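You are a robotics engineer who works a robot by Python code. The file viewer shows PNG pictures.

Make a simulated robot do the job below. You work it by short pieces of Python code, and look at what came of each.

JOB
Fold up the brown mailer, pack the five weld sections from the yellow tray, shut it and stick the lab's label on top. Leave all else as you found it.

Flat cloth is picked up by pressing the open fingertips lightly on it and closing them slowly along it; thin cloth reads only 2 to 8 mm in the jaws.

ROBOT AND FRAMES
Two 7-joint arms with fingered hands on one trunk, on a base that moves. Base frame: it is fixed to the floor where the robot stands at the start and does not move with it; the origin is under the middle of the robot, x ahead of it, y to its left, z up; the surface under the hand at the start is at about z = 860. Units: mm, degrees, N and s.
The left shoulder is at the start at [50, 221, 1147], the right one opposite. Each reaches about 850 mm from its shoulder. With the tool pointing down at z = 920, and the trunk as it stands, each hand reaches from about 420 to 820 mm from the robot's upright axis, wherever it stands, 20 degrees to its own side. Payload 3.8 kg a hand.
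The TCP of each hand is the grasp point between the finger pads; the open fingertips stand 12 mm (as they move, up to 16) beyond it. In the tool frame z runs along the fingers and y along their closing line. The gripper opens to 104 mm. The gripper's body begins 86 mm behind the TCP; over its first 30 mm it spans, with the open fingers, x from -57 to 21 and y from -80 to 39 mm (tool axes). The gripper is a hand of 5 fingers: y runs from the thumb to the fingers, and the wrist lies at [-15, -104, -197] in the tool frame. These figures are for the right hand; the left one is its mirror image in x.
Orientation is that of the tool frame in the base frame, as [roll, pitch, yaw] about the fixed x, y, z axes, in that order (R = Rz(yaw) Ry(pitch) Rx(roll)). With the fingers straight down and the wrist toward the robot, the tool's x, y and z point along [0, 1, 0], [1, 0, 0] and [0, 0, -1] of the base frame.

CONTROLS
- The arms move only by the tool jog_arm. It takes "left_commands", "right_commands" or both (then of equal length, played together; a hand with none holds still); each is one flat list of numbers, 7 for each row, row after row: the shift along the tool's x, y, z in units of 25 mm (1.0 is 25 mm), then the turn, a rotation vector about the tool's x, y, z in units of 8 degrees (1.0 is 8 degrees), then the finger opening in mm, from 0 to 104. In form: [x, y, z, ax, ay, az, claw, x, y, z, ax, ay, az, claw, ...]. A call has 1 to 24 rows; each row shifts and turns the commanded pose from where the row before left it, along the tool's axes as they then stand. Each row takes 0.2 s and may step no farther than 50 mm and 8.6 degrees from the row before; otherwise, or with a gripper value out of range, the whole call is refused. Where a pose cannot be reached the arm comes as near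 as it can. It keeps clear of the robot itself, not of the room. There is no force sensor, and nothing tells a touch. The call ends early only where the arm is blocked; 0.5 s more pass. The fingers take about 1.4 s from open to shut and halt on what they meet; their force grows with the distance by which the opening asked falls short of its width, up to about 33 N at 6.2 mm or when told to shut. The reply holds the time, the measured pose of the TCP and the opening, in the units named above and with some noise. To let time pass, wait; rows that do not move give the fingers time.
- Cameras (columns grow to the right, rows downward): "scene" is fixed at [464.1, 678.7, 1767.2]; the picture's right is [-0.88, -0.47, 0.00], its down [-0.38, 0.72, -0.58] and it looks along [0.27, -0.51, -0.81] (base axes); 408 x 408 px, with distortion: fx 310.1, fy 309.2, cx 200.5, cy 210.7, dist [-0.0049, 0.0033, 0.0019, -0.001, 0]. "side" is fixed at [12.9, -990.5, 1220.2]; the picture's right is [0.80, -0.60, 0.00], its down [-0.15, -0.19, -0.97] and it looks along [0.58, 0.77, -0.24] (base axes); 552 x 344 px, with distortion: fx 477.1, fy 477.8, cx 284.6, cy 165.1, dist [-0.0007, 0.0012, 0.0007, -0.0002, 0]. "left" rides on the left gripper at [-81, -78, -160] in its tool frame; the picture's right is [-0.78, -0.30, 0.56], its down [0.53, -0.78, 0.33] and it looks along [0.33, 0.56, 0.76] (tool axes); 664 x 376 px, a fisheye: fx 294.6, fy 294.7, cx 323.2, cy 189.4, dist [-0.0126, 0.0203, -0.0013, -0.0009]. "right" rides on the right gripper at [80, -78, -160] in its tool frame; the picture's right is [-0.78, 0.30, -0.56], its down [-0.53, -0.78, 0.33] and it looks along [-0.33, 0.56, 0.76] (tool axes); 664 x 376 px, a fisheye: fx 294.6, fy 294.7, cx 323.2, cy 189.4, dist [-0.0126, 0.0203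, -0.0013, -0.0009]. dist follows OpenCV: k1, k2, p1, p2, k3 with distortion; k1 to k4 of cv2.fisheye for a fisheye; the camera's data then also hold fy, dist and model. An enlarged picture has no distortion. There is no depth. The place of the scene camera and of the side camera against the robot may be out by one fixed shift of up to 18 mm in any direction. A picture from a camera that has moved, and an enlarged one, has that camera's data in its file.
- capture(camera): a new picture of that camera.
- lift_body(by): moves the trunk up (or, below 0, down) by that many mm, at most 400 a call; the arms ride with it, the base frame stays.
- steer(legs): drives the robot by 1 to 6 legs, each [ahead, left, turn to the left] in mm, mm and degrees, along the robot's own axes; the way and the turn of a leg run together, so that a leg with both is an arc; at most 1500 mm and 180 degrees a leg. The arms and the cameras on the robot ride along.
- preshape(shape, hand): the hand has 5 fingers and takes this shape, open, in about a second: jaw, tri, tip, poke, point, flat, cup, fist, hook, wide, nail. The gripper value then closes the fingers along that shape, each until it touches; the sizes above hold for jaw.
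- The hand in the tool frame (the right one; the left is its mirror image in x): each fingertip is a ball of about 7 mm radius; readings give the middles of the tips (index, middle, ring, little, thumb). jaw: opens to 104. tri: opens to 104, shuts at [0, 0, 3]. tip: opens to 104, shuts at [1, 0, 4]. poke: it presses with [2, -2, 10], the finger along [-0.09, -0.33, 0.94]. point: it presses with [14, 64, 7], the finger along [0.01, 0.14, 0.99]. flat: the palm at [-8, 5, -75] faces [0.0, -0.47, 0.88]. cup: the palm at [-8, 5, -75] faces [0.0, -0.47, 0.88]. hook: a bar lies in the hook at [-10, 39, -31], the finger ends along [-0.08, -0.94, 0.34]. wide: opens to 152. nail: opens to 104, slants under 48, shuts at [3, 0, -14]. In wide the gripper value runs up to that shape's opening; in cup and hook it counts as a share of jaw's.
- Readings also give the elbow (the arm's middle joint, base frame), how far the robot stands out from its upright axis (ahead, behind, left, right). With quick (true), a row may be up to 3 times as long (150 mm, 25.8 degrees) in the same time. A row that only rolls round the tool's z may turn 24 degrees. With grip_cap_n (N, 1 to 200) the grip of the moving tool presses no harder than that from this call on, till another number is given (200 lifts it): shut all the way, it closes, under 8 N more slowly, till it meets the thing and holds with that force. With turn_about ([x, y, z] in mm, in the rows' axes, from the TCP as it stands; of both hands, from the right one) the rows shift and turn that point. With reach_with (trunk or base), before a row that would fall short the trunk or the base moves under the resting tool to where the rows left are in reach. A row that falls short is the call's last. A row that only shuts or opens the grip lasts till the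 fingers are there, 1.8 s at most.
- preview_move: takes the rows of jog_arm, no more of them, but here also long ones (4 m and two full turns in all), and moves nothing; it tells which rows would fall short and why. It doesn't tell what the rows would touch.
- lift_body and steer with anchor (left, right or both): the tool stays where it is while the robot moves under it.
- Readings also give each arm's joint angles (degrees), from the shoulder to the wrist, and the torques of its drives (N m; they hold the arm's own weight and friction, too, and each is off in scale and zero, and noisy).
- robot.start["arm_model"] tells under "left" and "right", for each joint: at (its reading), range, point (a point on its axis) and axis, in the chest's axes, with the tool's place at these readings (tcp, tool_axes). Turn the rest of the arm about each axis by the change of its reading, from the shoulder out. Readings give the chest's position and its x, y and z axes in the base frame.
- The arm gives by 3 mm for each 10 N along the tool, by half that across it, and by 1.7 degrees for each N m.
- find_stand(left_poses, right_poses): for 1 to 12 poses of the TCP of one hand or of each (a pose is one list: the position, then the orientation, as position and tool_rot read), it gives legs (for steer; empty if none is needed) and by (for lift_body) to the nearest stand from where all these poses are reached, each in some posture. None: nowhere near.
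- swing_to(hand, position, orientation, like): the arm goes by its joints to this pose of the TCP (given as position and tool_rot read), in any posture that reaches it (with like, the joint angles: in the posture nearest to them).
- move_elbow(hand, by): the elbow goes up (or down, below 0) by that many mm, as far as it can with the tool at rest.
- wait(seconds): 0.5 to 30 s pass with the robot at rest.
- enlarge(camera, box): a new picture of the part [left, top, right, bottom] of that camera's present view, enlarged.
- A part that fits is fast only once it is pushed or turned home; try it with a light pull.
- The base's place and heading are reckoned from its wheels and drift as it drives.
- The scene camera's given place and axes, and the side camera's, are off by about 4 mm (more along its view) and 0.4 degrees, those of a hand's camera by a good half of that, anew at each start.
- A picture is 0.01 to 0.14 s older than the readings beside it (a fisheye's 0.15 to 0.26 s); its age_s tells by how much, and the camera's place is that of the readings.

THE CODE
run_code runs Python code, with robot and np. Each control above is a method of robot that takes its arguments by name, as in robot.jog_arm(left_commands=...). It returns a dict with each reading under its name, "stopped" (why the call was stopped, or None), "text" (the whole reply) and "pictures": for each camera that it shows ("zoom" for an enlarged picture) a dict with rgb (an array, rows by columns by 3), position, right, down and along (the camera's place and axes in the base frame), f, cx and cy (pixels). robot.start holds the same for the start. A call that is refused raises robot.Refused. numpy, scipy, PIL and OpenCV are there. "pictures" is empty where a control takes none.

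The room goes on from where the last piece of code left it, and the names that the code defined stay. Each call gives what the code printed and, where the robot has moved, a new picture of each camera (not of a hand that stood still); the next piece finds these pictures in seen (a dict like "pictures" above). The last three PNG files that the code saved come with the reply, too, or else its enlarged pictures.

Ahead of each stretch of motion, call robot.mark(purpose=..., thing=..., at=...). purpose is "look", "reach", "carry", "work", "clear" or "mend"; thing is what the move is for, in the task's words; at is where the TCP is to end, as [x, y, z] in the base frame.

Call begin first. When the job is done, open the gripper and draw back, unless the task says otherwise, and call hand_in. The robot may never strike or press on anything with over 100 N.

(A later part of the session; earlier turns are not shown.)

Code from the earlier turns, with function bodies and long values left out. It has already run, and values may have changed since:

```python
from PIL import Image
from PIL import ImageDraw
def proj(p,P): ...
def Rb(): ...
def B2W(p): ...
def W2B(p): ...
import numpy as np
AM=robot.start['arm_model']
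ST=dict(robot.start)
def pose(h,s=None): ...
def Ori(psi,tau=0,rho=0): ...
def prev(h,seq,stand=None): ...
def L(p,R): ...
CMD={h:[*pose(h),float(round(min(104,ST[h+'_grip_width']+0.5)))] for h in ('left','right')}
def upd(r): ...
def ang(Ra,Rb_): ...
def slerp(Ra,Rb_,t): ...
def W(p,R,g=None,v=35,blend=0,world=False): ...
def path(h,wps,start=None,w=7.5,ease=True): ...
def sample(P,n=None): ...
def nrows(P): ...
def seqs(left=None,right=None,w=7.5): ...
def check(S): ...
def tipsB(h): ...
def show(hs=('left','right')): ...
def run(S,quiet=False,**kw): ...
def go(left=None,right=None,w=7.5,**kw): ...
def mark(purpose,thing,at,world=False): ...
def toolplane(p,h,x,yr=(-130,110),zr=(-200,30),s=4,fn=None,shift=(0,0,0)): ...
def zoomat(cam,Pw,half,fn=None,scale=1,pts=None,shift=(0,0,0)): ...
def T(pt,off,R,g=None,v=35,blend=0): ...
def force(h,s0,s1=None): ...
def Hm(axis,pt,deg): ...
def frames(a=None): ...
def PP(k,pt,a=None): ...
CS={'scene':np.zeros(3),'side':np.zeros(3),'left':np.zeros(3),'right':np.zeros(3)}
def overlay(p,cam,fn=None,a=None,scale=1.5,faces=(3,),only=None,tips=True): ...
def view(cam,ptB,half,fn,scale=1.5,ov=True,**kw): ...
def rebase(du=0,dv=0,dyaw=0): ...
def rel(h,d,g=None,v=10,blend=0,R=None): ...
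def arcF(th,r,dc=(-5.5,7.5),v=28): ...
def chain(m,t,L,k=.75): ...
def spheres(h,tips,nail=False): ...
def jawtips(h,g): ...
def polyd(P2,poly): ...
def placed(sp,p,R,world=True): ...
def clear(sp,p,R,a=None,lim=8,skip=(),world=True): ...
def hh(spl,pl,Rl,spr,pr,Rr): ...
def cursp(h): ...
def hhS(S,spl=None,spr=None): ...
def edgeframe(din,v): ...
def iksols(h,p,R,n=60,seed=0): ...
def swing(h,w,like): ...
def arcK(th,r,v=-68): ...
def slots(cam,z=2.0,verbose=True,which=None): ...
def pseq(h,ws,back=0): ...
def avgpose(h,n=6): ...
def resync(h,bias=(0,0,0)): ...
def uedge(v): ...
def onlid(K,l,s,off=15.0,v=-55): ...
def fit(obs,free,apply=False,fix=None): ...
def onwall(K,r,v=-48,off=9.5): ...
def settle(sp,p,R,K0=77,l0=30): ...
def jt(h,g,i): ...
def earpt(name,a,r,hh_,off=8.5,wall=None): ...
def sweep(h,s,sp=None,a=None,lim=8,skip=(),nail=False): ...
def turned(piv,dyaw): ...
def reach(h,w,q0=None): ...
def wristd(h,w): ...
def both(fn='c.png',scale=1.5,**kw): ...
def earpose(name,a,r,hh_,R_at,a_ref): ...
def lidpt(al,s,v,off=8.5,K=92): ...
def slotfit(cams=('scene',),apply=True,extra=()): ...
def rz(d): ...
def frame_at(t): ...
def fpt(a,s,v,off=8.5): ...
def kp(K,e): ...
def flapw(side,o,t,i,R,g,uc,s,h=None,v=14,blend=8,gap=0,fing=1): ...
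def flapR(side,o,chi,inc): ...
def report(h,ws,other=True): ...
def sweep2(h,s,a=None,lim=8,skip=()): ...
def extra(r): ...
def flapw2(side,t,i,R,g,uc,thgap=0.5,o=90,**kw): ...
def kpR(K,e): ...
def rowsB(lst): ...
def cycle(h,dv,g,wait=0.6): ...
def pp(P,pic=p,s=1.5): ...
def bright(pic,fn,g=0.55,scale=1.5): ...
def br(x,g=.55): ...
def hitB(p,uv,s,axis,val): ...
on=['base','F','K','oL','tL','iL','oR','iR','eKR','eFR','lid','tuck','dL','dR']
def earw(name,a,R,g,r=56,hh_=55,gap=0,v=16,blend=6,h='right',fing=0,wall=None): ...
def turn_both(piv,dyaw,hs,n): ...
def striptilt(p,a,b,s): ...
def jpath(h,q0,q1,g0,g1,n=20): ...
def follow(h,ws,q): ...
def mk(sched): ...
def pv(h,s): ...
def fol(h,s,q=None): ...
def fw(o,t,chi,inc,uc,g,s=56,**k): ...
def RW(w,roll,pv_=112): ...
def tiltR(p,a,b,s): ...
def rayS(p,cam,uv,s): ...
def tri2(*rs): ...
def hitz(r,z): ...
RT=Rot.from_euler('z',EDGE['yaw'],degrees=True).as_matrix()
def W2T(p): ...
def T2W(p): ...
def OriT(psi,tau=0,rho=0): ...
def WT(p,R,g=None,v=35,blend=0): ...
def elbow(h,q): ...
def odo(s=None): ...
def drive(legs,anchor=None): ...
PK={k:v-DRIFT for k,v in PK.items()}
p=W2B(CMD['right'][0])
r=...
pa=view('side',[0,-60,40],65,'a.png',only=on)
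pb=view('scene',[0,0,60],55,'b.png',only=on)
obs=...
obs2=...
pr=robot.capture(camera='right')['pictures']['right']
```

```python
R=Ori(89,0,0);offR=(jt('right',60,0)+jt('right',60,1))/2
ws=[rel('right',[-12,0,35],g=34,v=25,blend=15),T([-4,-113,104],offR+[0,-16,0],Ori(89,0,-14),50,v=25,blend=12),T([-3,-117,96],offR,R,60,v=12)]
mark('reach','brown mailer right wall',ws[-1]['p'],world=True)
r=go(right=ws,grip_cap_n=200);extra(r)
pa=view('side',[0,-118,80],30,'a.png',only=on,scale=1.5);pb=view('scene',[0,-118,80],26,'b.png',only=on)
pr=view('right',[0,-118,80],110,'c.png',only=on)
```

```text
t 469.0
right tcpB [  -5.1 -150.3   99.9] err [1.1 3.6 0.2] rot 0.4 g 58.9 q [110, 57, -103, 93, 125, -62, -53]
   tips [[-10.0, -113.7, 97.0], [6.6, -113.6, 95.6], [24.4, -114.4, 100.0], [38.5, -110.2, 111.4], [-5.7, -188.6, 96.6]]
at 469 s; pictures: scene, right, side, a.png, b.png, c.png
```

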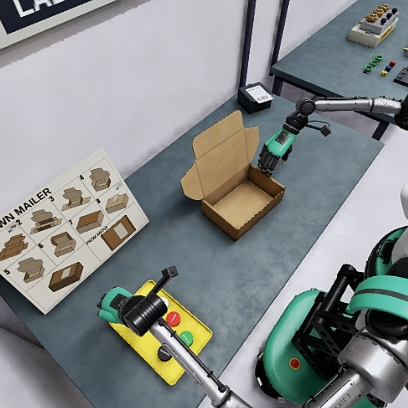

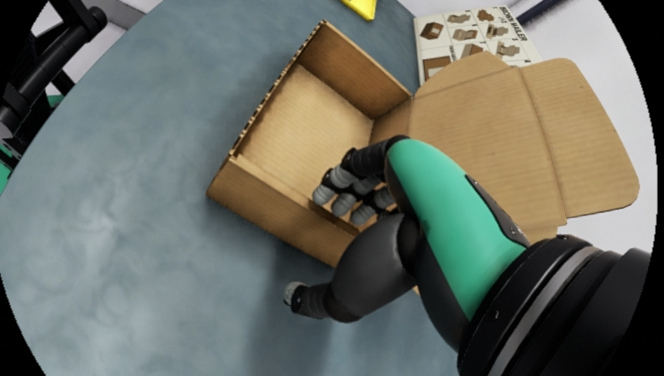

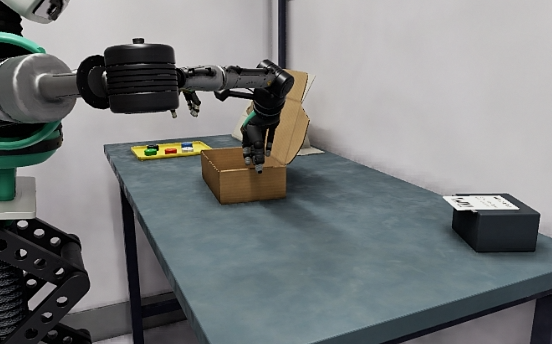

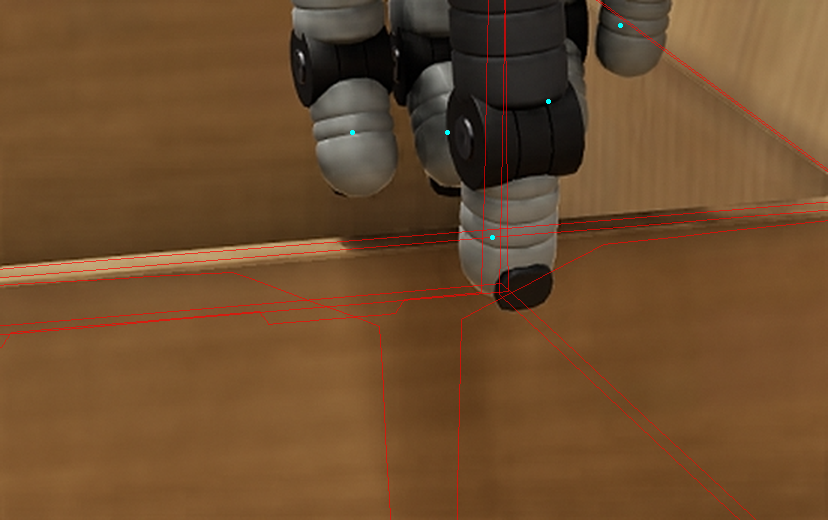

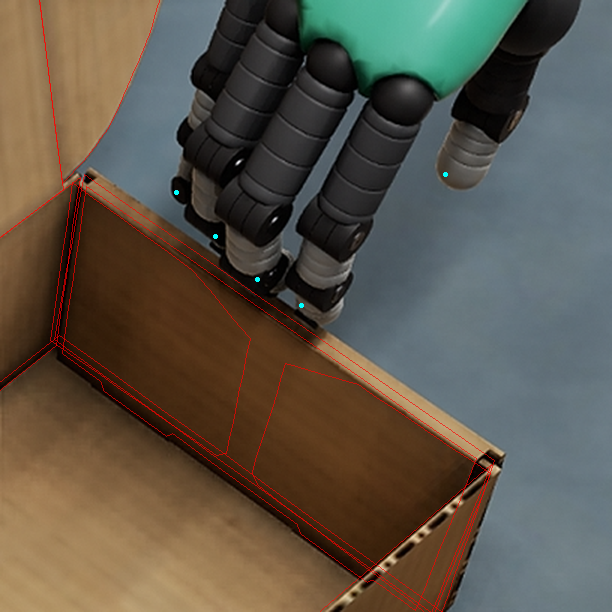

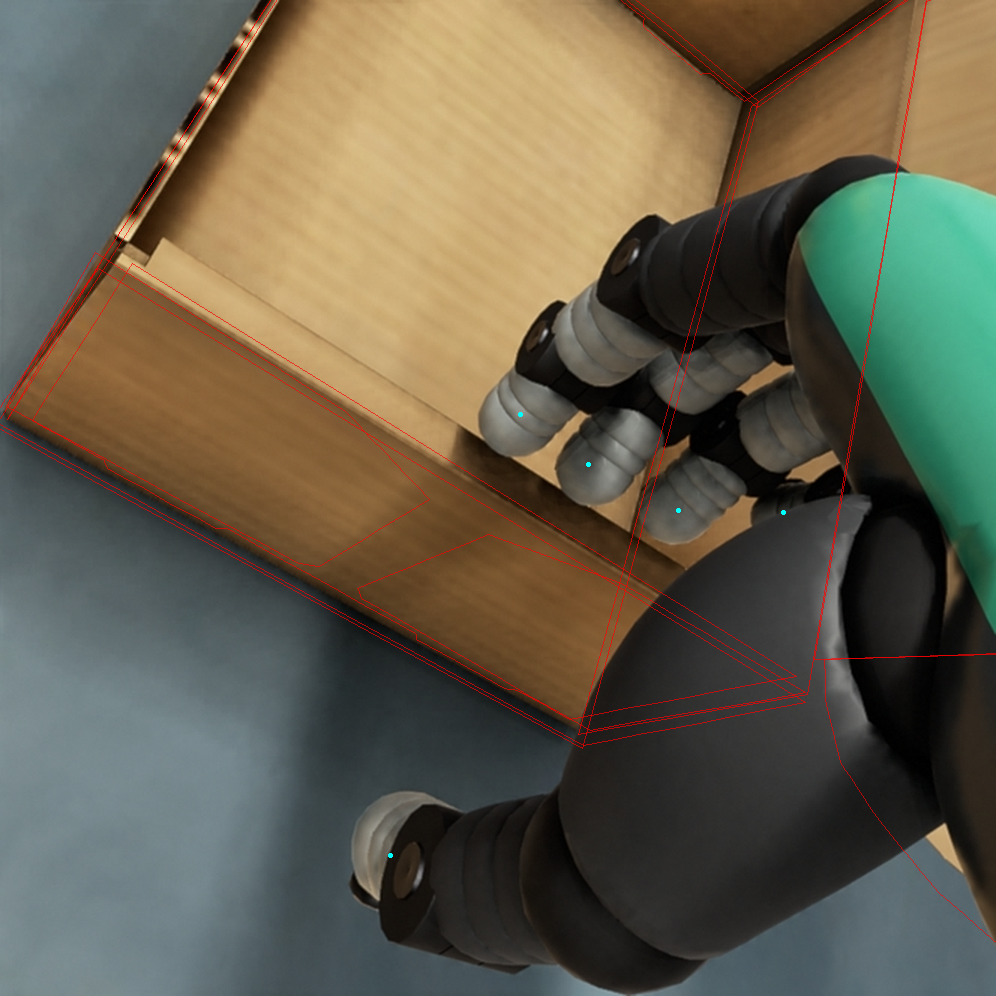

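```python
print(ST['robot x, y, heading'])
S0=dict(ST);PR0=pr
ws=[rel('right',[0,0,-8],v=8),rel('right',[0,-4.5,-26.5],v=5)]
mark('work','brown mailer right wall',ws[-1]['p'],world=True)
r=go(right=ws);extra(r);print(force('right',S0),ST['robot x, y, heading'])
pa=view('side',[0,-118,80],30,'a.png',only=['none'],scale=1.5);pb=view('scene',[0,-118,50],26,'b.png',only=['none'])
pr=view('right',[-30,-118,80],70,'c.png',only=['none'])
```

```text
[102.8, 140.4, -10.5]
t 470.4
right tcpB [  -4.5 -152.4   89.4] err [ 1.7  6.1 16.2] rot 2.3 g 60.9 q [107, 58, -102, 93, 126, -60, -56]
   tips [[-9.4, -115.6, 87.9], [6.6, -114.5, 89.1], [24.9, -116.4, 91.6], [38.8, -112.7, 103.5], [-5.0, -190.5, 84.5]]
(array([ 1. ,  1.9, 29. ]), array([-13.64,   0.43, -12.79,   0.91,  -3.27,  -1.98,  -0.24])) [102.8, 140.4, -10.5]
at 471 s; pictures: scene, right, side, a.png, b.png, c.png
```

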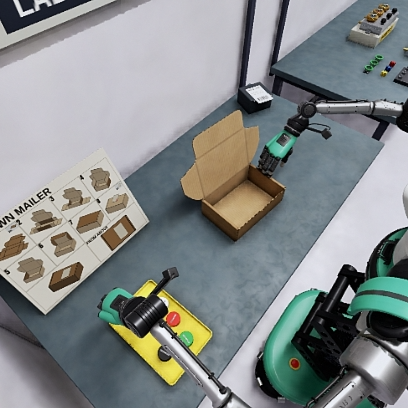

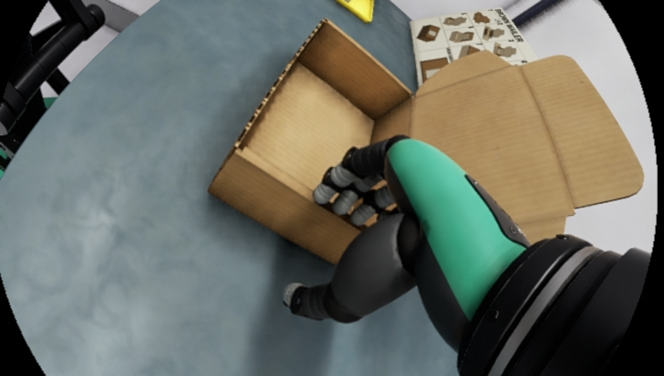

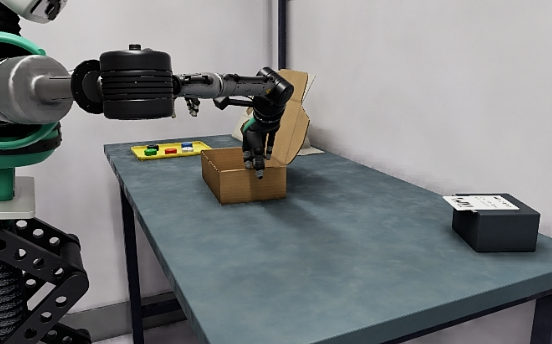

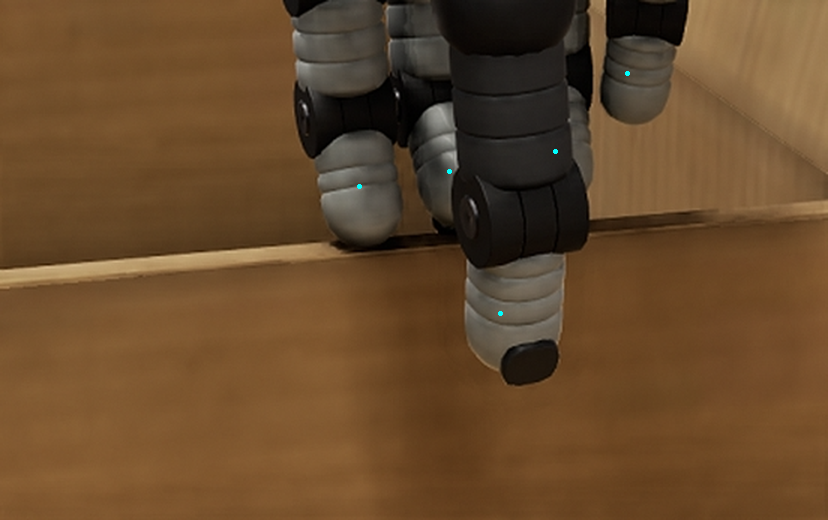

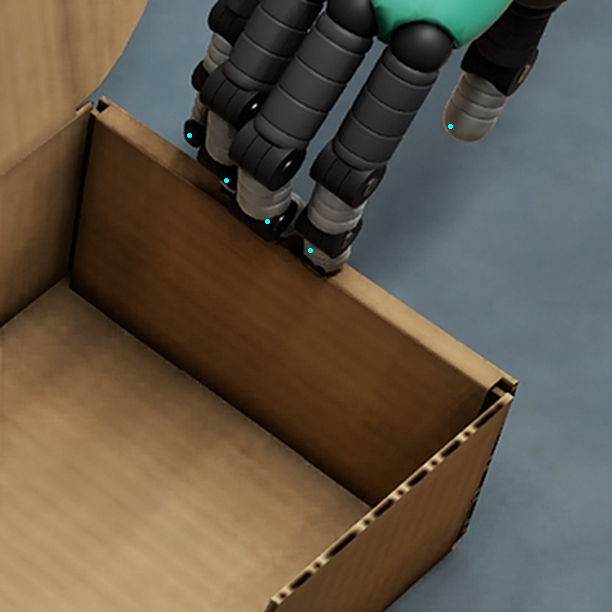

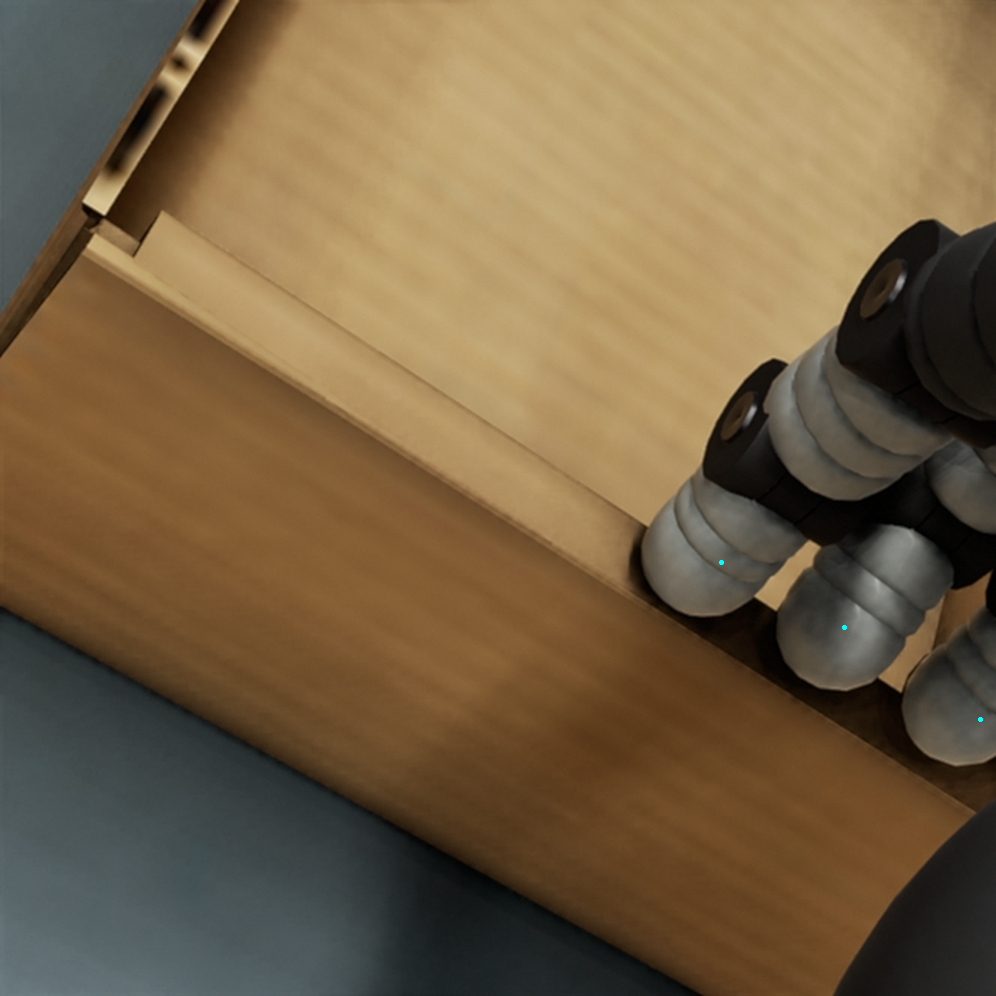

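```python
pb=zoomat('scene',B2W([0,-115,5])+CS['scene'],17);bright(pb,'b.png',g=.6,scale=1.6)
pa=zoomat('side',B2W([-70,-120,78])+CS['side'],12);bright(pa,'a.png',g=.7,scale=1.6)
pr=zoomat('right',B2W([0,115,5]),60);bright(pr,'c.png',g=.7,scale=1.2)
```

```text
at 471 s; pictures: b.png, a.png, c.png
```

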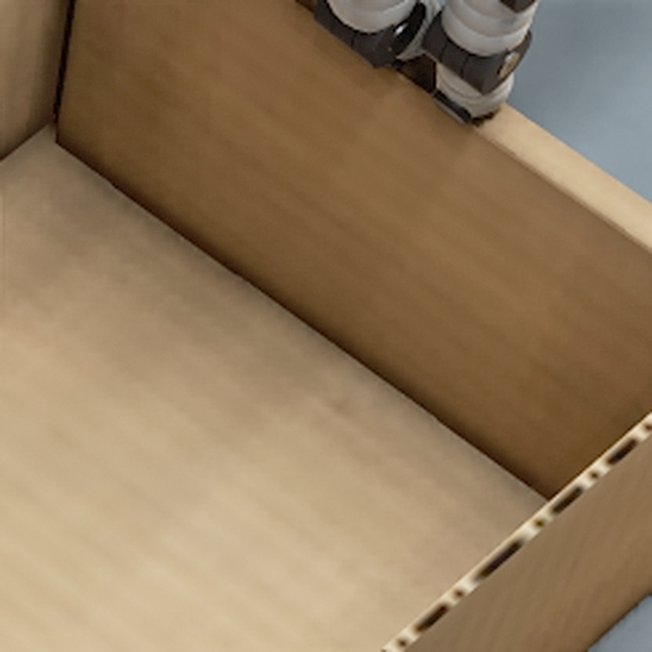

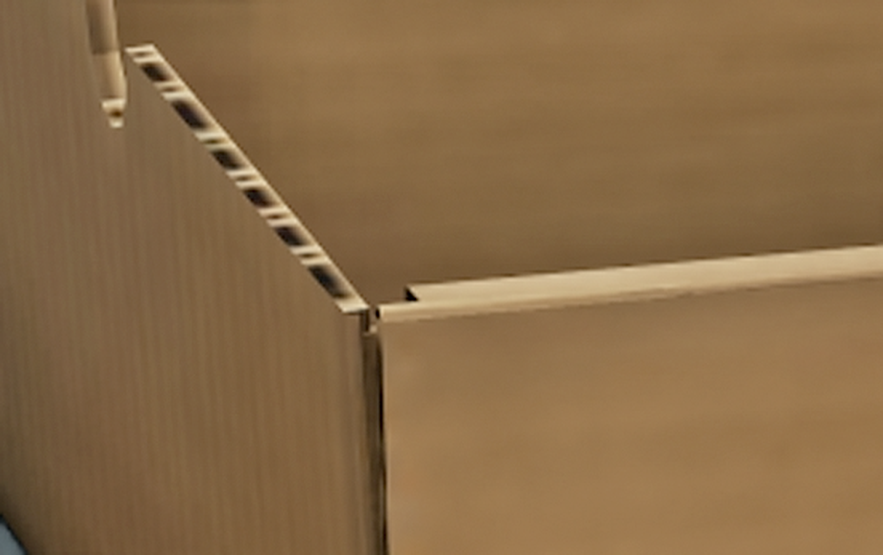

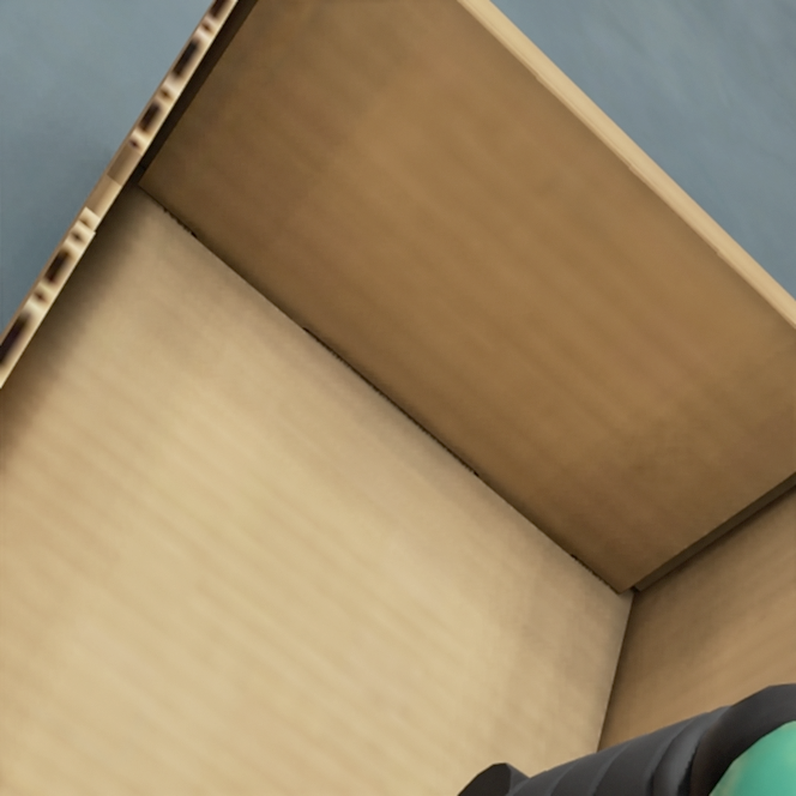

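```python
mark('work','brown mailer right wall',rel('right',[0,3.5,14])['p'],world=True)
p,R,g=CMD['right']
r=run({'right':[(p+Rb()@np.array(d),R,g) for d in([0,-.5,-2.5],[0,-.5,-2.5],[0,.5,2],[0,2,8],[0,3.5,14])]});extra(r);print(force('right',S0))
pb=zoomat('scene',B2W([0,-115,5])+CS['scene'],17);bright(pb,'b.png',g=.6,scale=1.6)
pa=zoomat('side',B2W([-70,-120,78])+CS['side'],12);bright(pa,'a.png',g=.7,scale=1.6)
```

```text
t 472.0
right tcpB [  -4.9 -152.4   94. ] err [1.3 2.6 6.8] rot 1.0 g 57.2 q [109, 58, -103, 93, 126, -60, -55]
   tips [[-9.6, -115.6, 91.7], [6.9, -116.0, 88.8], [24.7, -116.6, 95.2], [38.7, -112.7, 106.8], [-5.6, -190.6, 90.0]]
(array([-0.6, -1.4, 11.5]), array([-4.75, -0.98, -4.94,  0.41, -1.16, -0.66, -0.05]))
at 472 s; pictures: scene, right, side, b.png, a.png
```

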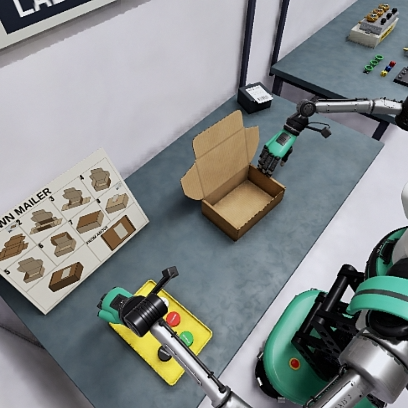

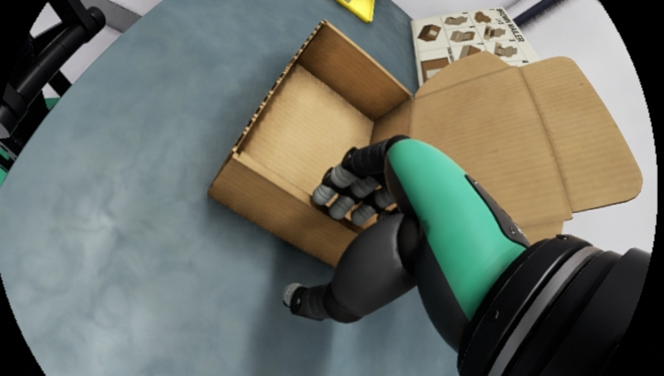

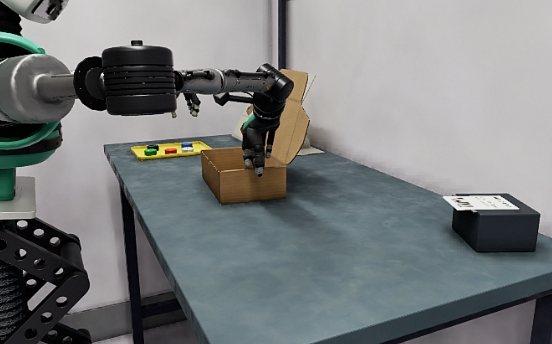

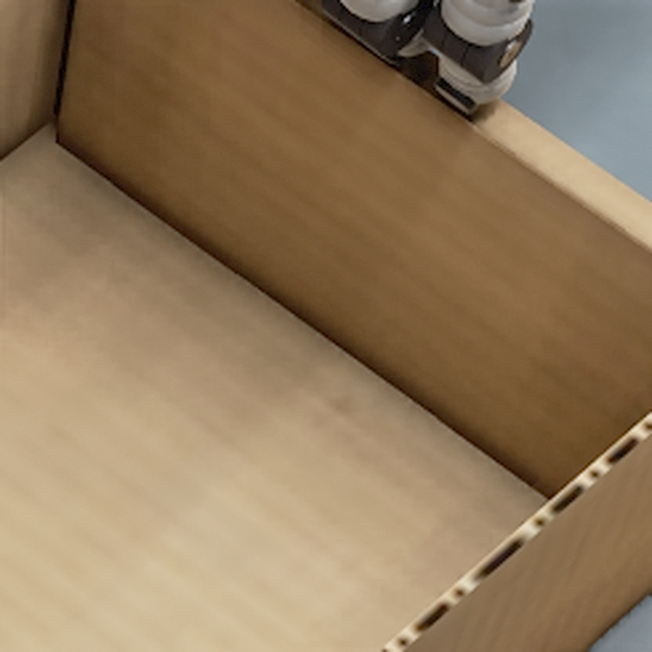

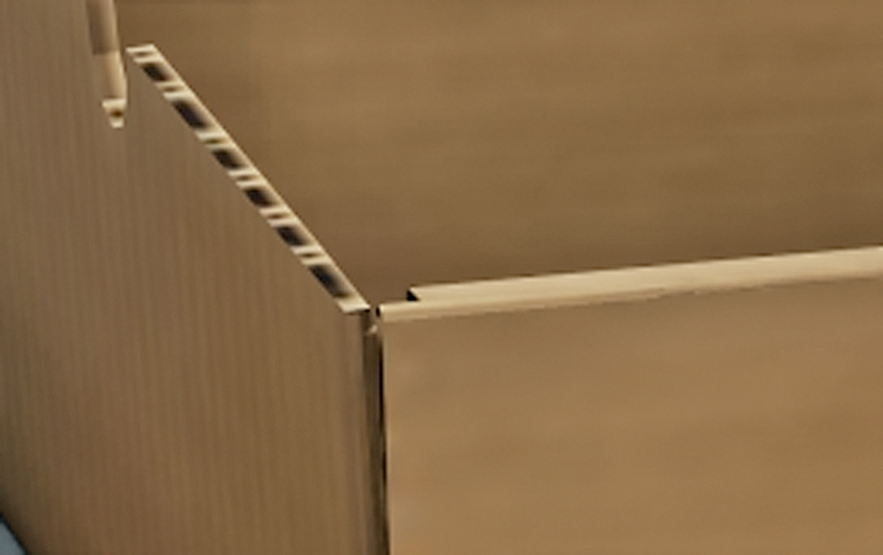

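```python
pl=robot.capture(camera='left')['pictures']['left']
c=np.mean([np.array(v) for v in PK.values()],0)
pa=zoomat('side',c+CS['side'],40);bright(pa,'a.png',g=.9,scale=1.8)
pz=zoomat('left',PK['blue'],55);bright(pz,'b.png',g=1,scale=1.3)
pw=zoomat('left',(PK['white']+PK['red'])/2,65);bright(pw,'c.png',g=1.3,scale=1.3)
print(pa['rgb'].shape,pz['rgb'].shape,pw['rgb'].shape)
for k,v in PK.items(): print(k,v.round(1),((proj(pa,v+CS['side'])[0]+.5)*1.8).round())
```

```text
(347, 552, 3) (664, 664, 3) (664, 664, 3)
blue [731.  532.7 880. ] [717. 270.]
white [695.4 455.4 880. ] [723. 331.]
red [643.3 476.2 880. ] [512. 342.]
green [585.5 506.2 880. ] [263. 351.]
black [617.7 562.5 880. ] [297. 302.]
at 472 s; pictures: a.png, b.png, c.png
```

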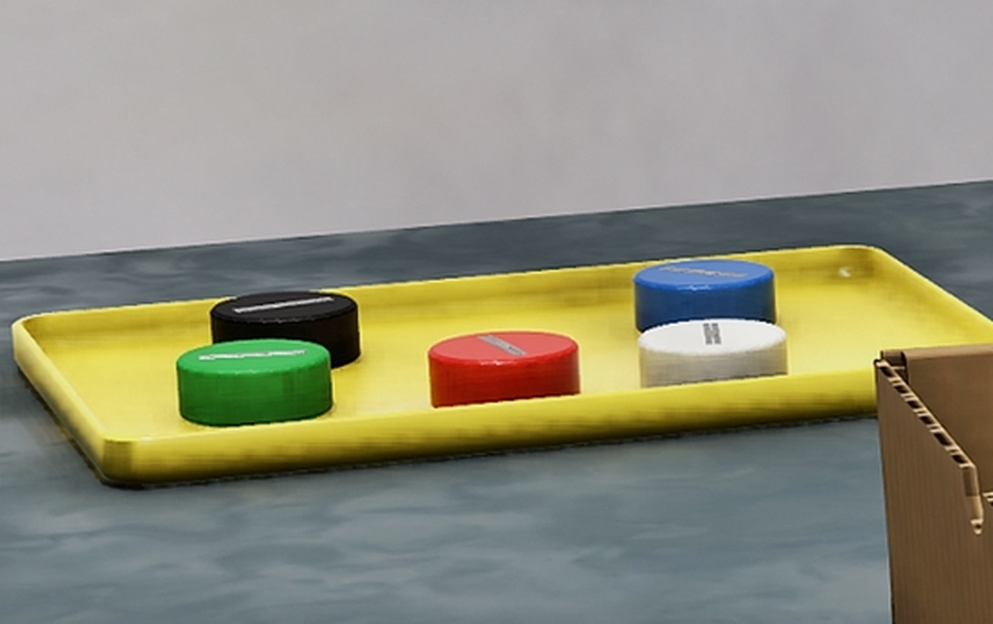

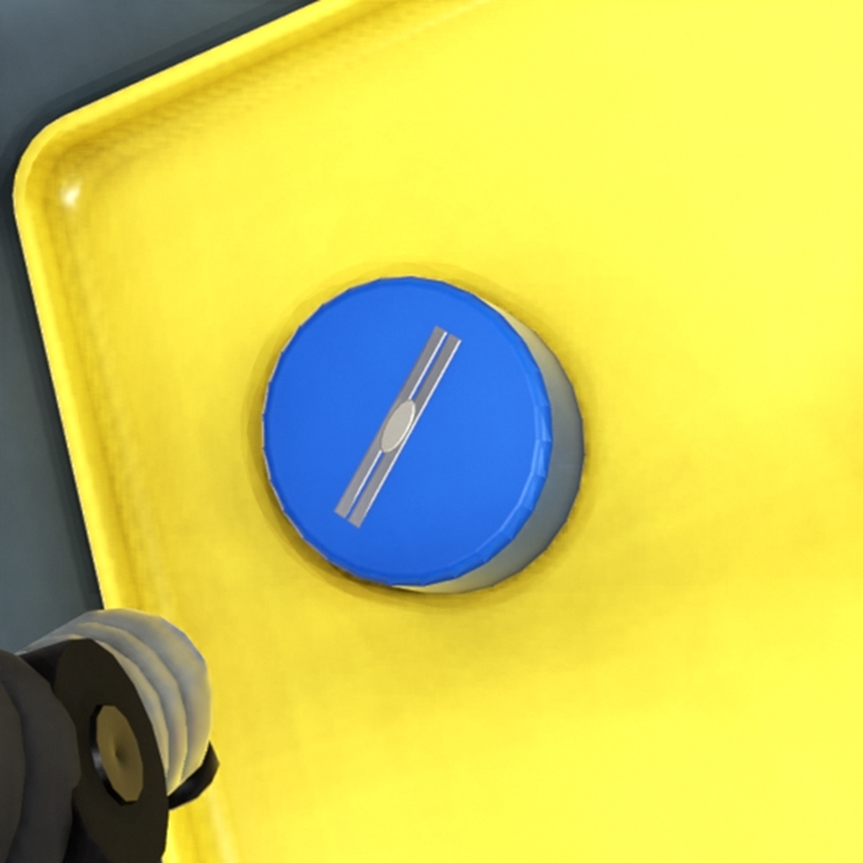

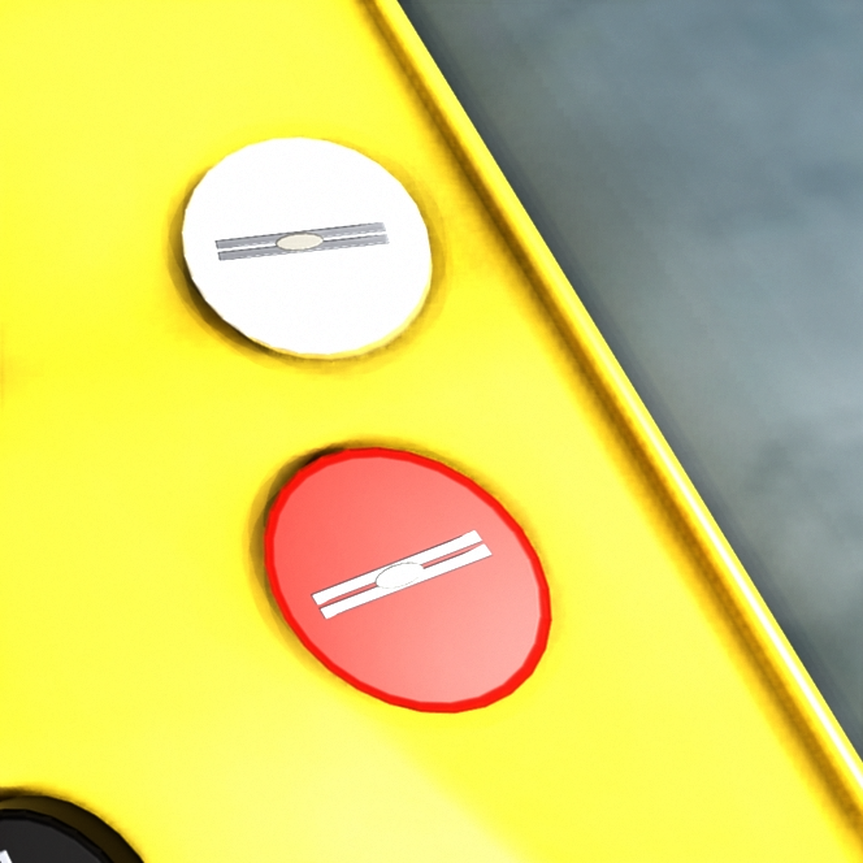

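```python
for k,(p,uv) in dict(blue=(pz,(398,426)),white=(pw,(299,242)),red=(pw,(399,576))).items():
    q=hitz(rayS(p,'left',uv,1.3),879);print(k,q.round(1),(q-PK[k]).round(1));PK[k]=np.r_[q[:2],880]
im=Image.fromarray(pl['rgb']).resize((1328,752),Image.LANCZOS);d=ImageDraw.Draw(im)
TR=[(85,640),(333,640),(333,811),(85,811)]
for a,b in zip(TR,TR[1:]+TR[:1]):
    P=T2W(np.linspace([*a,13.5],[*b,13.5],20));d.line([tuple(x) for x in (proj(pl,P)+.5)*2],fill=(255,0,0))
for k,v in PK.items():
    t=np.linspace(0,2*np.pi,40);P=np.c_[v[0]+20*np.cos(t),v[1]+20*np.sin(t),879+0*t];d.line([tuple(x) for x in (proj(pl,P)+.5)*2],fill=(0,255,255))
im.save('a.png')
def cyl(X,r,c,top,rad=20):
    dr=np.maximum(0,np.linalg.norm(X[:,:2]-c[:2],axis=1)-rad);dz=np.maximum(0,X[:,2]-top);return np.hypot(dr,dz)-r
def trayclr(k,psi,left,g=54,h=16.5,tau=0):
    R=OriT(psi,tau);sp=spheres('left',jawtips('left',g));p=np.r_[PK[k][:2],860+h]-R@np.array([2.5,0,0]);X=sp[0][:,:3]@R.T+p;r=sp[0][:,3]
    Xt=W2T(X);din=np.minimum.reduce([Xt[:,0]-85,333-Xt[:,0],Xt[:,1]-640,811-Xt[:,1]])
    rim=(np.hypot(np.maximum(0,np.abs(din-2)-2),np.maximum(0,Xt[:,2]-12.5))-r).min()
    o=min([cyl(X,r,PK[j],877.5).min() for j in left if j!=k]+[99])
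    return round(rim,1),round(o,1)
order=['blue','black','green','red','white']
for i,k in enumerate(order): print(k,{psi:trayclr(k,psi,order[i:]) for psi in range(-45,61,15)})
print(W2T(CMD['left'][0]),np.degrees(np.arctan2(RT[1,0],RT[0,0])))
```

```text
blue [730.5 535.3 879. ] [-0.5  2.6 -1. ]
white [695.1 457.8 879. ] [-0.3  2.3 -1. ]
red [643.1 478.3 879. ] [-0.2  2.1 -1. ]
blue {-45: (np.float64(12.7), np.float64(36.4)), -30: (np.float64(12.3), np.float64(46.4)), -15: (np.float64(14.3), np.float64(51.3)), 0: (np.float64(13.7), np.float64(51.3)), 15: (np.float64(6.8), np.float64(44.6)), 30: (np.float64(1.3), np.float64(35.6)), 45: (np.float64(-1.3), np.float64(27.8)), 60: (np.float64(-1.6), np.float64(22.8))}
black {-45: (np.float64(12.2), np.float64(20.0)), -30: (np.float64(19.9), np.float64(24.0)), -15: (np.float64(16.5), np.float64(31.7)), 0: (np.float64(11.1), np.float64(33.1)), 15: (np.float64(3.2), np.float64(23.7)), 30: (np.float64(-1.7), np.float64(14.6)), 45: (np.float64(-3.0), np.float64(6.8)), 60: (np.float64(-3.0), np.float64(2.1))}
green {-45: (np.float64(8.2), np.float64(-5.6)), -30: (np.float64(3.2), np.float64(-0.8)), -15: (np.float64(0.3), np.float64(0.9)), 0: (np.float64(-0.2), np.float64(-1.0)), 15: (np.float64(1.6), np.float64(2.2)), 30: (np.float64(5.6), np.float64(9.7)), 45: (np.float64(11.7), np.float64(19.1)), 60: (np.float64(19.3), np.float64(28.6))}
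red {-45: (np.float64(5.3), np.float64(-7.0)), -30: (np.float64(10.9), np.float64(-7.0)), -15: (np.float64(18.6), np.float64(-6.3)), 0: (np.float64(27.5), np.float64(-5.9)), 15: (np.float64(24.1), np.float64(-5.7)), 30: (np.float64(15.9), np.float64(0.6)), 45: (np.float64(9.1), np.float64(10.0)), 60: (np.float64(4.1), np.float64(19.4))}
white {-45: (np.float64(-3.6), 99), -30: (np.float64(2.1), 99), -15: (np.float64(9.4), 99), 0: (np.float64(17.9), 99), 15: (np.float64(14.5), 99), 30: (np.float64(6.4), 99), 45: (np.float64(-0.4), 99), 60: (np.float64(-5.1), 99)}
[264.8365602  760.86249423 125.        ] -11.700000000000001
at 472 s; pictures: a.png
```

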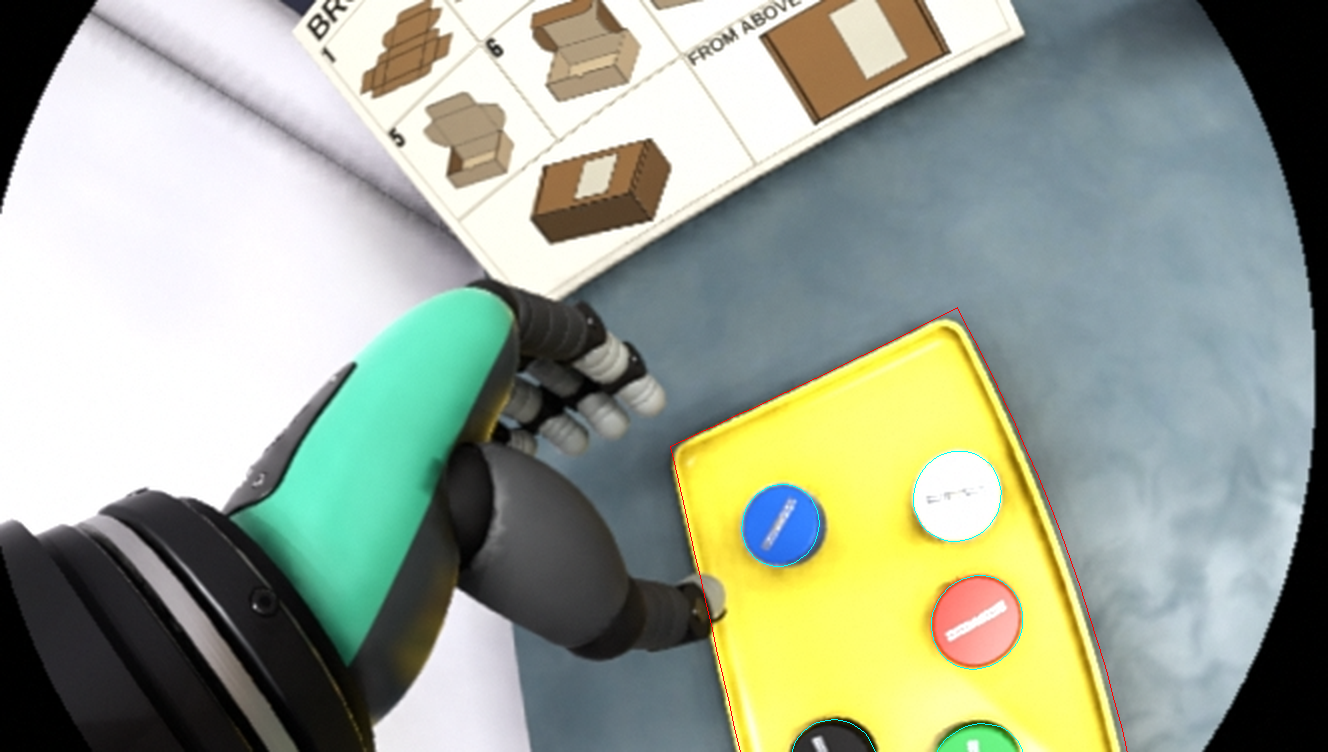

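```python
for k in('green','black'): PK[k]=PK[k]+[-.3,2.3,0]
spL=spheres('left',jawtips('left',52));spR=cursp('right');pR=pose('right')
def boxclr(u,v,psi,h=17.5):
    R=Ori(psi);p=np.array([u,v,h])-R@np.array([2.5,0,0])
    c=clear(spL,p,R,lim=30,skip=('base',),world=False);c={k:x for k,x in c.items() if not k.startswith('z0')}
    m=min(list(c.values())+[30]);
    hm=min(hh(spL,B2W(p+[0,0,dz]),Rb()@R,spR,*pR)[0] for dz in(0,45,90))
    up=min(list({k:x for k,x in clear(spL,p+[0,0,60],R,lim=30,skip=('base',),world=False).items() if not k.startswith('z0')}.values())+[30])
    return min(m,up),hm
import itertools,time
t0=time.time();TAB={}
for psi in(-30,-15,0,15,30):
    for u in range(-30,31,10):
        for v in range(-70,71,10):
            TAB[(u,v,psi)]=boxclr(u,v,psi)
print(time.time()-t0)
for psi in(-30,-15,0,15,30):
    print('psi',psi)
    for u in range(30,-31,-10): print(u,' '.join('%3d/%-3d'%(TAB[(u,v,psi)][0],min(99,TAB[(u,v,psi)][1])) for v in range(70,-71,-10)))
```

```text
11.818092107772827
psi -30
30  -8/99   -8/99   -8/99   -8/99   -8/98   -8/88   -8/79   -8/69   -8/59   -8/49   -8/40   -8/30   -8/21   -8/13   -8/4  
20  -2/99   -2/99   -2/99   -2/99   -2/95   -2/86   -2/76   -2/67   -2/57   -2/47   -2/37   -2/28   -2/18   -2/8    -2/0  
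10   7/99    7/99    7/99    7/99    7/93    7/83    7/74    7/64    7/54    7/45    7/35    7/26    7/16    7/7     6/-2 
0  16/99   17/99   17/99   17/99   17/92   17/82   17/72   17/62   17/52   17/42   17/33   17/23   17/13   16/4     6/-4 
-10  16/99   23/99   23/99   23/99   23/92   23/82   23/72   23/62   24/52   24/42   23/32   23/22   23/12   16/2     6/-7 
-20  13/99   13/99   13/99   13/99   13/92   13/82   13/72   13/62   14/53   14/43   13/33   13/24   13/14   13/4     6/-4 
-30   3/99    3/99    3/99    3/99    3/91    3/81    3/71    3/61    4/51    4/42    3/32    3/22    3/13    3/4     3/-5 
psi -15
30  -7/99   -7/95   -7/87   -7/79   -7/71   -7/64   -7/57   -7/50   -7/43   -7/37   -7/30   -7/24   -7/20   -7/17   -7/9  
20   2/99    2/99    2/92    2/84    2/77    2/70    2/63    2/57    2/51    2/44    2/38    2/33    2/23    2/14    2/5  
10   5/99   12/99   12/97   12/90   12/83   12/76   12/70   12/64   12/58   12/51   12/41   12/31   12/21   12/11   12/1  
0   5/99   15/99   22/99   22/96   22/90   22/83   22/78   22/71   22/61   22/51   22/41   22/31   22/21   22/11   15/1  
-10   5/99   15/99   21/99   21/99   21/97   21/90   21/81   21/71   21/61   21/51   21/42   21/32   21/22   21/12   15/2  
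-20   5/99   11/99   11/99   11/99   11/99   11/89   11/79   11/69   11/59   11/49   11/40   11/30   11/20   11/11   11/1  
-30   1/99    1/99    1/99    1/99    1/99    1/89    1/79    1/69    1/59    1/49    1/39    1/29    1/19    1/9     1/0  
psi 0
30  -3/77   -2/69   -2/60   -2/52   -2/45   -2/37   -2/30   -2/22   -2/14   -2/7    -2/2    -2/-1   -2/-2   -2/-2   -2/-2 
20  -3/81    6/73    7/65    7/57    7/50    7/42    7/36    7/29    7/22    7/15    7/11    7/8     7/7     7/7     7/7  
10  -3/85    6/77   16/70   17/63   17/56   17/49   17/42   17/36   17/29   17/24   17/20   17/18   17/17   17/16   17/6  
0  -3/90    6/83   16/76   26/69   27/62   27/56   27/50   27/43   27/38   27/33   27/29   27/27   27/26   27/16   24/6  
-10  -3/96    6/89   16/82   21/75   21/69   21/63   21/57   21/51   21/46   21/42   21/39   21/36   21/26   21/16   21/6  
-20  -3/99    6/95   11/89   11/83   11/77   11/71   11/65   11/60   11/55   11/52   11/45   11/35   11/26   11/16   11/6  
-30  -3/99    1/99    1/96    1/90    1/85    1/79    1/74    1/69    1/64    1/54    1/44    1/34    1/24    1/14    1/5  
psi 15
30  -9/56   -3/48   -3/39   -3/31   -3/22   -3/14   -3/5    -3/-3   -3/-12  -3/-20  -3/-25  -3/-26  -3/-25  -3/-22  -3/-18
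20  -9/58   -2/50    6/41    6/33    6/25    6/17    6/9     6/0     6/-7    6/-13   6/-16   6/-16   6/-16   6/-13   6/-11
10  -9/61   -2/53    7/45   16/37   16/29   16/22   16/14   16/6    16/0    16/-4   16/-6   16/-6   16/-6   16/-4   16/-2 
0  -9/65   -2/57    7/49   17/42   26/35   26/28   26/20   26/14   26/8    26/4    26/3    26/3    26/3    26/4    18/2  
-10  -9/70   -2/62    7/55   17/48   24/41   24/35   24/28   24/22   24/17   24/14   24/13   24/13   24/13   24/14   18/4  
-20  -9/75   -2/68    7/61   14/55   14/48   14/42   14/36   14/31   14/26   14/24   14/23   14/23   14/23   14/13   14/3  
-30  -9/81   -2/74    4/68    4/62    4/56    4/50    4/44    4/39    4/36    4/34    4/33    4/33    4/23    4/13    4/3  
psi 30
30  -9/40   -8/30   -1/21   -1/12   -1/3    -1/-4   -1/-11  -1/-18  -1/-28  -1/-35  -1/-33  -1/-31  -1/-32  -1/-29  -1/-33
20  -9/42   -8/32    1/23    8/14    8/6     8/-1    8/-8    8/-15   8/-23   8/-27   8/-30   8/-34   8/-33   8/-30   8/-29
10  -9/44   -8/34    1/25   11/16   18/8    18/0    18/-6   18/-15  18/-24  18/-31  18/-34  18/-31  18/-26  18/-23  10/-27
0  -9/46   -8/36    1/27   11/19   21/11   28/4    28/-3   28/-12  28/-19  28/-23  28/-24  28/-23  28/-20  20/-16  10/-19
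-10  -9/49   -8/40    1/31   11/23   21/16   29/9    29/1    29/-5   29/-11  29/-14  29/-14  29/-13  29/-11  20/-9   10/-10
-20  -9/53   -8/44    1/36   11/29   19/22   19/15   19/8    19/1    19/-2   19/-4   19/-4   19/-3   19/-2   19/0    10/-1 
-30  -9/58   -8/50    1/42    9/35    9/29    9/22    9/15    9/10    9/7     9/5     9/5     9/6     9/7     9/5     9/-2
at 472 s; pictures: none, as the robot has not moved
```

```python
cand=[k for k,v in TAB.items() if v[0]>=6 and v[1]>=11 and k[2]<=15]
C=np.array(cand,float);n=len(C);base=np.array([min(TAB[k][0],TAB[k][1]-5) for k in cand])
low=spL[0][spL[0][:,2]>-25]
M=np.zeros((n,n))
for i,(u,v,psi) in enumerate(C):
    R=Ori(psi);X=low[:,:3]@R.T+np.array([u,v,17.5])-R@np.array([2.5,0,0])
    dr=np.maximum(0,np.linalg.norm(X[:,None,:2]-C[None,:,:2],axis=2)-20);dz=np.maximum(0,X[:,2]-18)[:,None]
    M[i]=np.minimum((np.hypot(dr,dz)-low[:,3][:,None]).min(0),np.linalg.norm(C[:,:2]-[u,v],axis=1)-40+1)
beam=[((i,),base[i]) for i in range(n)]
for s in range(4):
    nb=[]
    for seq,sc in beam:
        v=np.minimum(np.minimum(base,M[:,list(seq)].min(1)),sc)
        for j in np.where(v>1.5)[0]: nb.append((seq+(j,),v[j]))
    rs=np.random.RandomState(0)
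    nb.sort(key=lambda x:-(min(x[1],6)-0.004*np.ptp(C[list(x[0]),1])+rs.rand()*.3));beam=nb[:20000];print(s,len(nb))
beam.sort(key=lambda x:-x[1])
for seq,sc in beam[:8]: print(round(sc,1),[cand[i] for i in seq])
```

```text
0 19713
1 499208
2 9394
3 112
2.2 [(-20, -60, 15), (10, -20, -30), (-20, 40, 0), (10, 70, -30), (20, 20, 15)]
2.2 [(-20, -60, 15), (10, -20, -30), (-20, 40, 15), (20, 20, 15), (10, 70, -30)]
2.2 [(-20, -30, 0), (-20, 70, -30), (10, 10, 0), (20, 50, 15), (10, -60, 0)]
2.2 [(-20, -30, -30), (-20, 70, -30), (10, 10, -15), (10, -60, 0), (20, 50, 15)]
2.2 [(-20, -30, 0), (-20, 70, -30), (10, 10, 0), (10, -60, 0), (20, 50, 15)]
2.2 [(-20, -30, 15), (-20, 70, -30), (20, 40, 15), (10, -60, 0), (10, 0, -30)]
2.2 [(-20, -30, -30), (-20, 70, -30), (10, 10, -30), (20, 50, 15), (10, -60, 0)]
2.2 [(-20, -60, 15), (10, -20, -30), (-20, 40, 15), (10, 70, -30), (20, 20, 15)]
at 472 s; pictures: none, as the robot has not moved
```

```python
spL=spheres('left',jawtips('left',50))
t0=time.time()
for psi in(-90,-70,-50,-30,-15,0,15):
    for u in range(-40,31,10):
        for v in range(-70,71,10):
            TAB[(u,v,psi)]=boxclr(u,v,psi)
print(time.time()-t0)
def layout(cand,cap=8,N=15000):
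    C=np.array(cand,float);n=len(C);base=np.array([min(TAB[k][0],TAB[k][1]-5) for k in cand])
    low=spL[0][spL[0][:,2]>-25];M=np.zeros((n,n))
    for i,(u,v,psi) in enumerate(C):
        R=Ori(psi);X=low[:,:3]@R.T+np.array([u,v,17.5])-R@np.array([2.5,0,0])
        dr=np.maximum(0,np.linalg.norm(X[:,None,:2]-C[None,:,:2],axis=2)-20);dz=np.maximum(0,X[:,2]-18)[:,None]
        M[i]=np.minimum((np.hypot(dr,dz)-low[:,3][:,None]).min(0),np.linalg.norm(C[:,:2]-[u,v],axis=1)-40+1)
    res=[]
    for th in(9,8,7,6,5,4):
        ok=(M>=th)&(base>=th)[:,None];seqs_=[((i,),ok[:,i]) for i in np.where(base>=th)[0]]
        for s in range(4):
            nb=[(q+(j,),m&ok[:,j]) for q,m in seqs_ for j in np.where(m)[0]]
            if s<3: nb=[x for x in nb if x[1].any()];nb.sort(key=lambda x:-len(set(map(tuple,C[x[1],:2]))) if len(nb)<60000 else -x[1].sum());nb=nb[:2500]
            seqs_=nb
        print(th,len(seqs_))
        if seqs_:
            seqs_.sort(key=lambda x:np.abs(C[list(x[0]),2]+10).sum())
            for q,m in seqs_[:4]: print('   ',[cand[i] for i in q])
layout([k for k,v in TAB.items() if v[0]>=5 and v[1]>=10 and k[2]<=15]);print(time.time()-t0)
```

```text
17.31470561027527
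9 680
    [(10, 60, -15), (-40, 50, -90), (10, 10, -15), (-30, -20, -50), (0, -60, 0)]
    [(10, 60, -15), (-40, 50, -90), (10, 10, -15), (-30, -20, -50), (10, -60, 0)]
    [(10, 60, -15), (-40, 50, -90), (10, 10, 0), (-30, -20, -50), (0, -60, 0)]
    [(10, 60, -15), (-40, 50, -90), (10, 10, 0), (-30, -20, -50), (10, -60, 0)]
8 3993
    [(-20, 70, -30), (10, 30, 0), (-40, 20, -70), (-20, -60, 0), (10, -20, -15)]
    [(-20, 70, -30), (10, 30, 0), (-40, 20, -70), (-20, -60, 0), (10, -20, 0)]
    [(-20, 70, -30), (10, 30, 0), (-40, 10, -70), (-20, -60, 0), (10, -20, 0)]
    [(10, 60, -15), (-40, 50, -70), (10, 10, -15), (-30, -20, -50), (0, -60, 0)]
7 10830
    [(10, 70, -30), (-30, 40, -50), (20, 10, 0), (-30, -20, -50), (0, -60, 0)]
    [(10, 70, -30), (-30, 40, -50), (20, 10, 0), (-30, -20, -50), (10, -60, 0)]
    [(-30, 40, -50), (10, 70, -30), (20, 10, 0), (-30, -20, -50), (0, -60, 0)]
    [(-30, 40, -50), (10, 70, -30), (20, 10, 0), (-30, -20, -50), (10, -60, 0)]
6 26743
    [(-30, 70, -50), (20, 50, 15), (-30, 20, -50), (20, -10, 0), (-20, -60, -15)]
    [(-30, 70, -50), (20, 50, 15), (-30, 20, -50), (20, -10, 0), (-10, -60, -15)]
    [(-30, 70, -50), (20, 50, 15), (-30, 20, -50), (20, -10, 0), (0, -60, -15)]
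    [(-30, 70, -50), (20, 50, 15), (-30, 20, -50), (20, -10, 0), (10, -60, -15)]
5 58042
    [(10, 70, -15), (-40, 60, -70), (-20, 20, -15), (20, -10, 0), (-20, -60, -15)]
    [(10, 70, -15), (-40, 60, -70), (-20, 20, -15), (20, -10, 0), (-10, -60, -15)]
    [(10, 70, -15), (-40, 60, -70), (-20, 20, -15), (20, -10, 0), (0, -60, -15)]
    [(10, 70, -15), (-40, 60, -70), (-20, 20, -15), (20, -10, 0), (10, -60, -15)]
4 69998
    [(-20, 70, -15), (20, 50, 15), (-40, 30, -70), (20, 0, 0), (-20, -60, -15)]
    [(-20, 70, -15), (20, 50, 15), (-40, 30, -70), (20, 0, 0), (-20, -50, -15)]
    [(-20, 70, -15), (20, 50, 15), (-40, 30, -70), (20, 0, 0), (-10, -60, -15)]
    [(-20, 70, -15), (20, 50, 15), (-40, 30, -70), (20, 0, 0), (-10, -50, -15)]
57.78285050392151
at 472 s; pictures: none, as the robot has not moved
```

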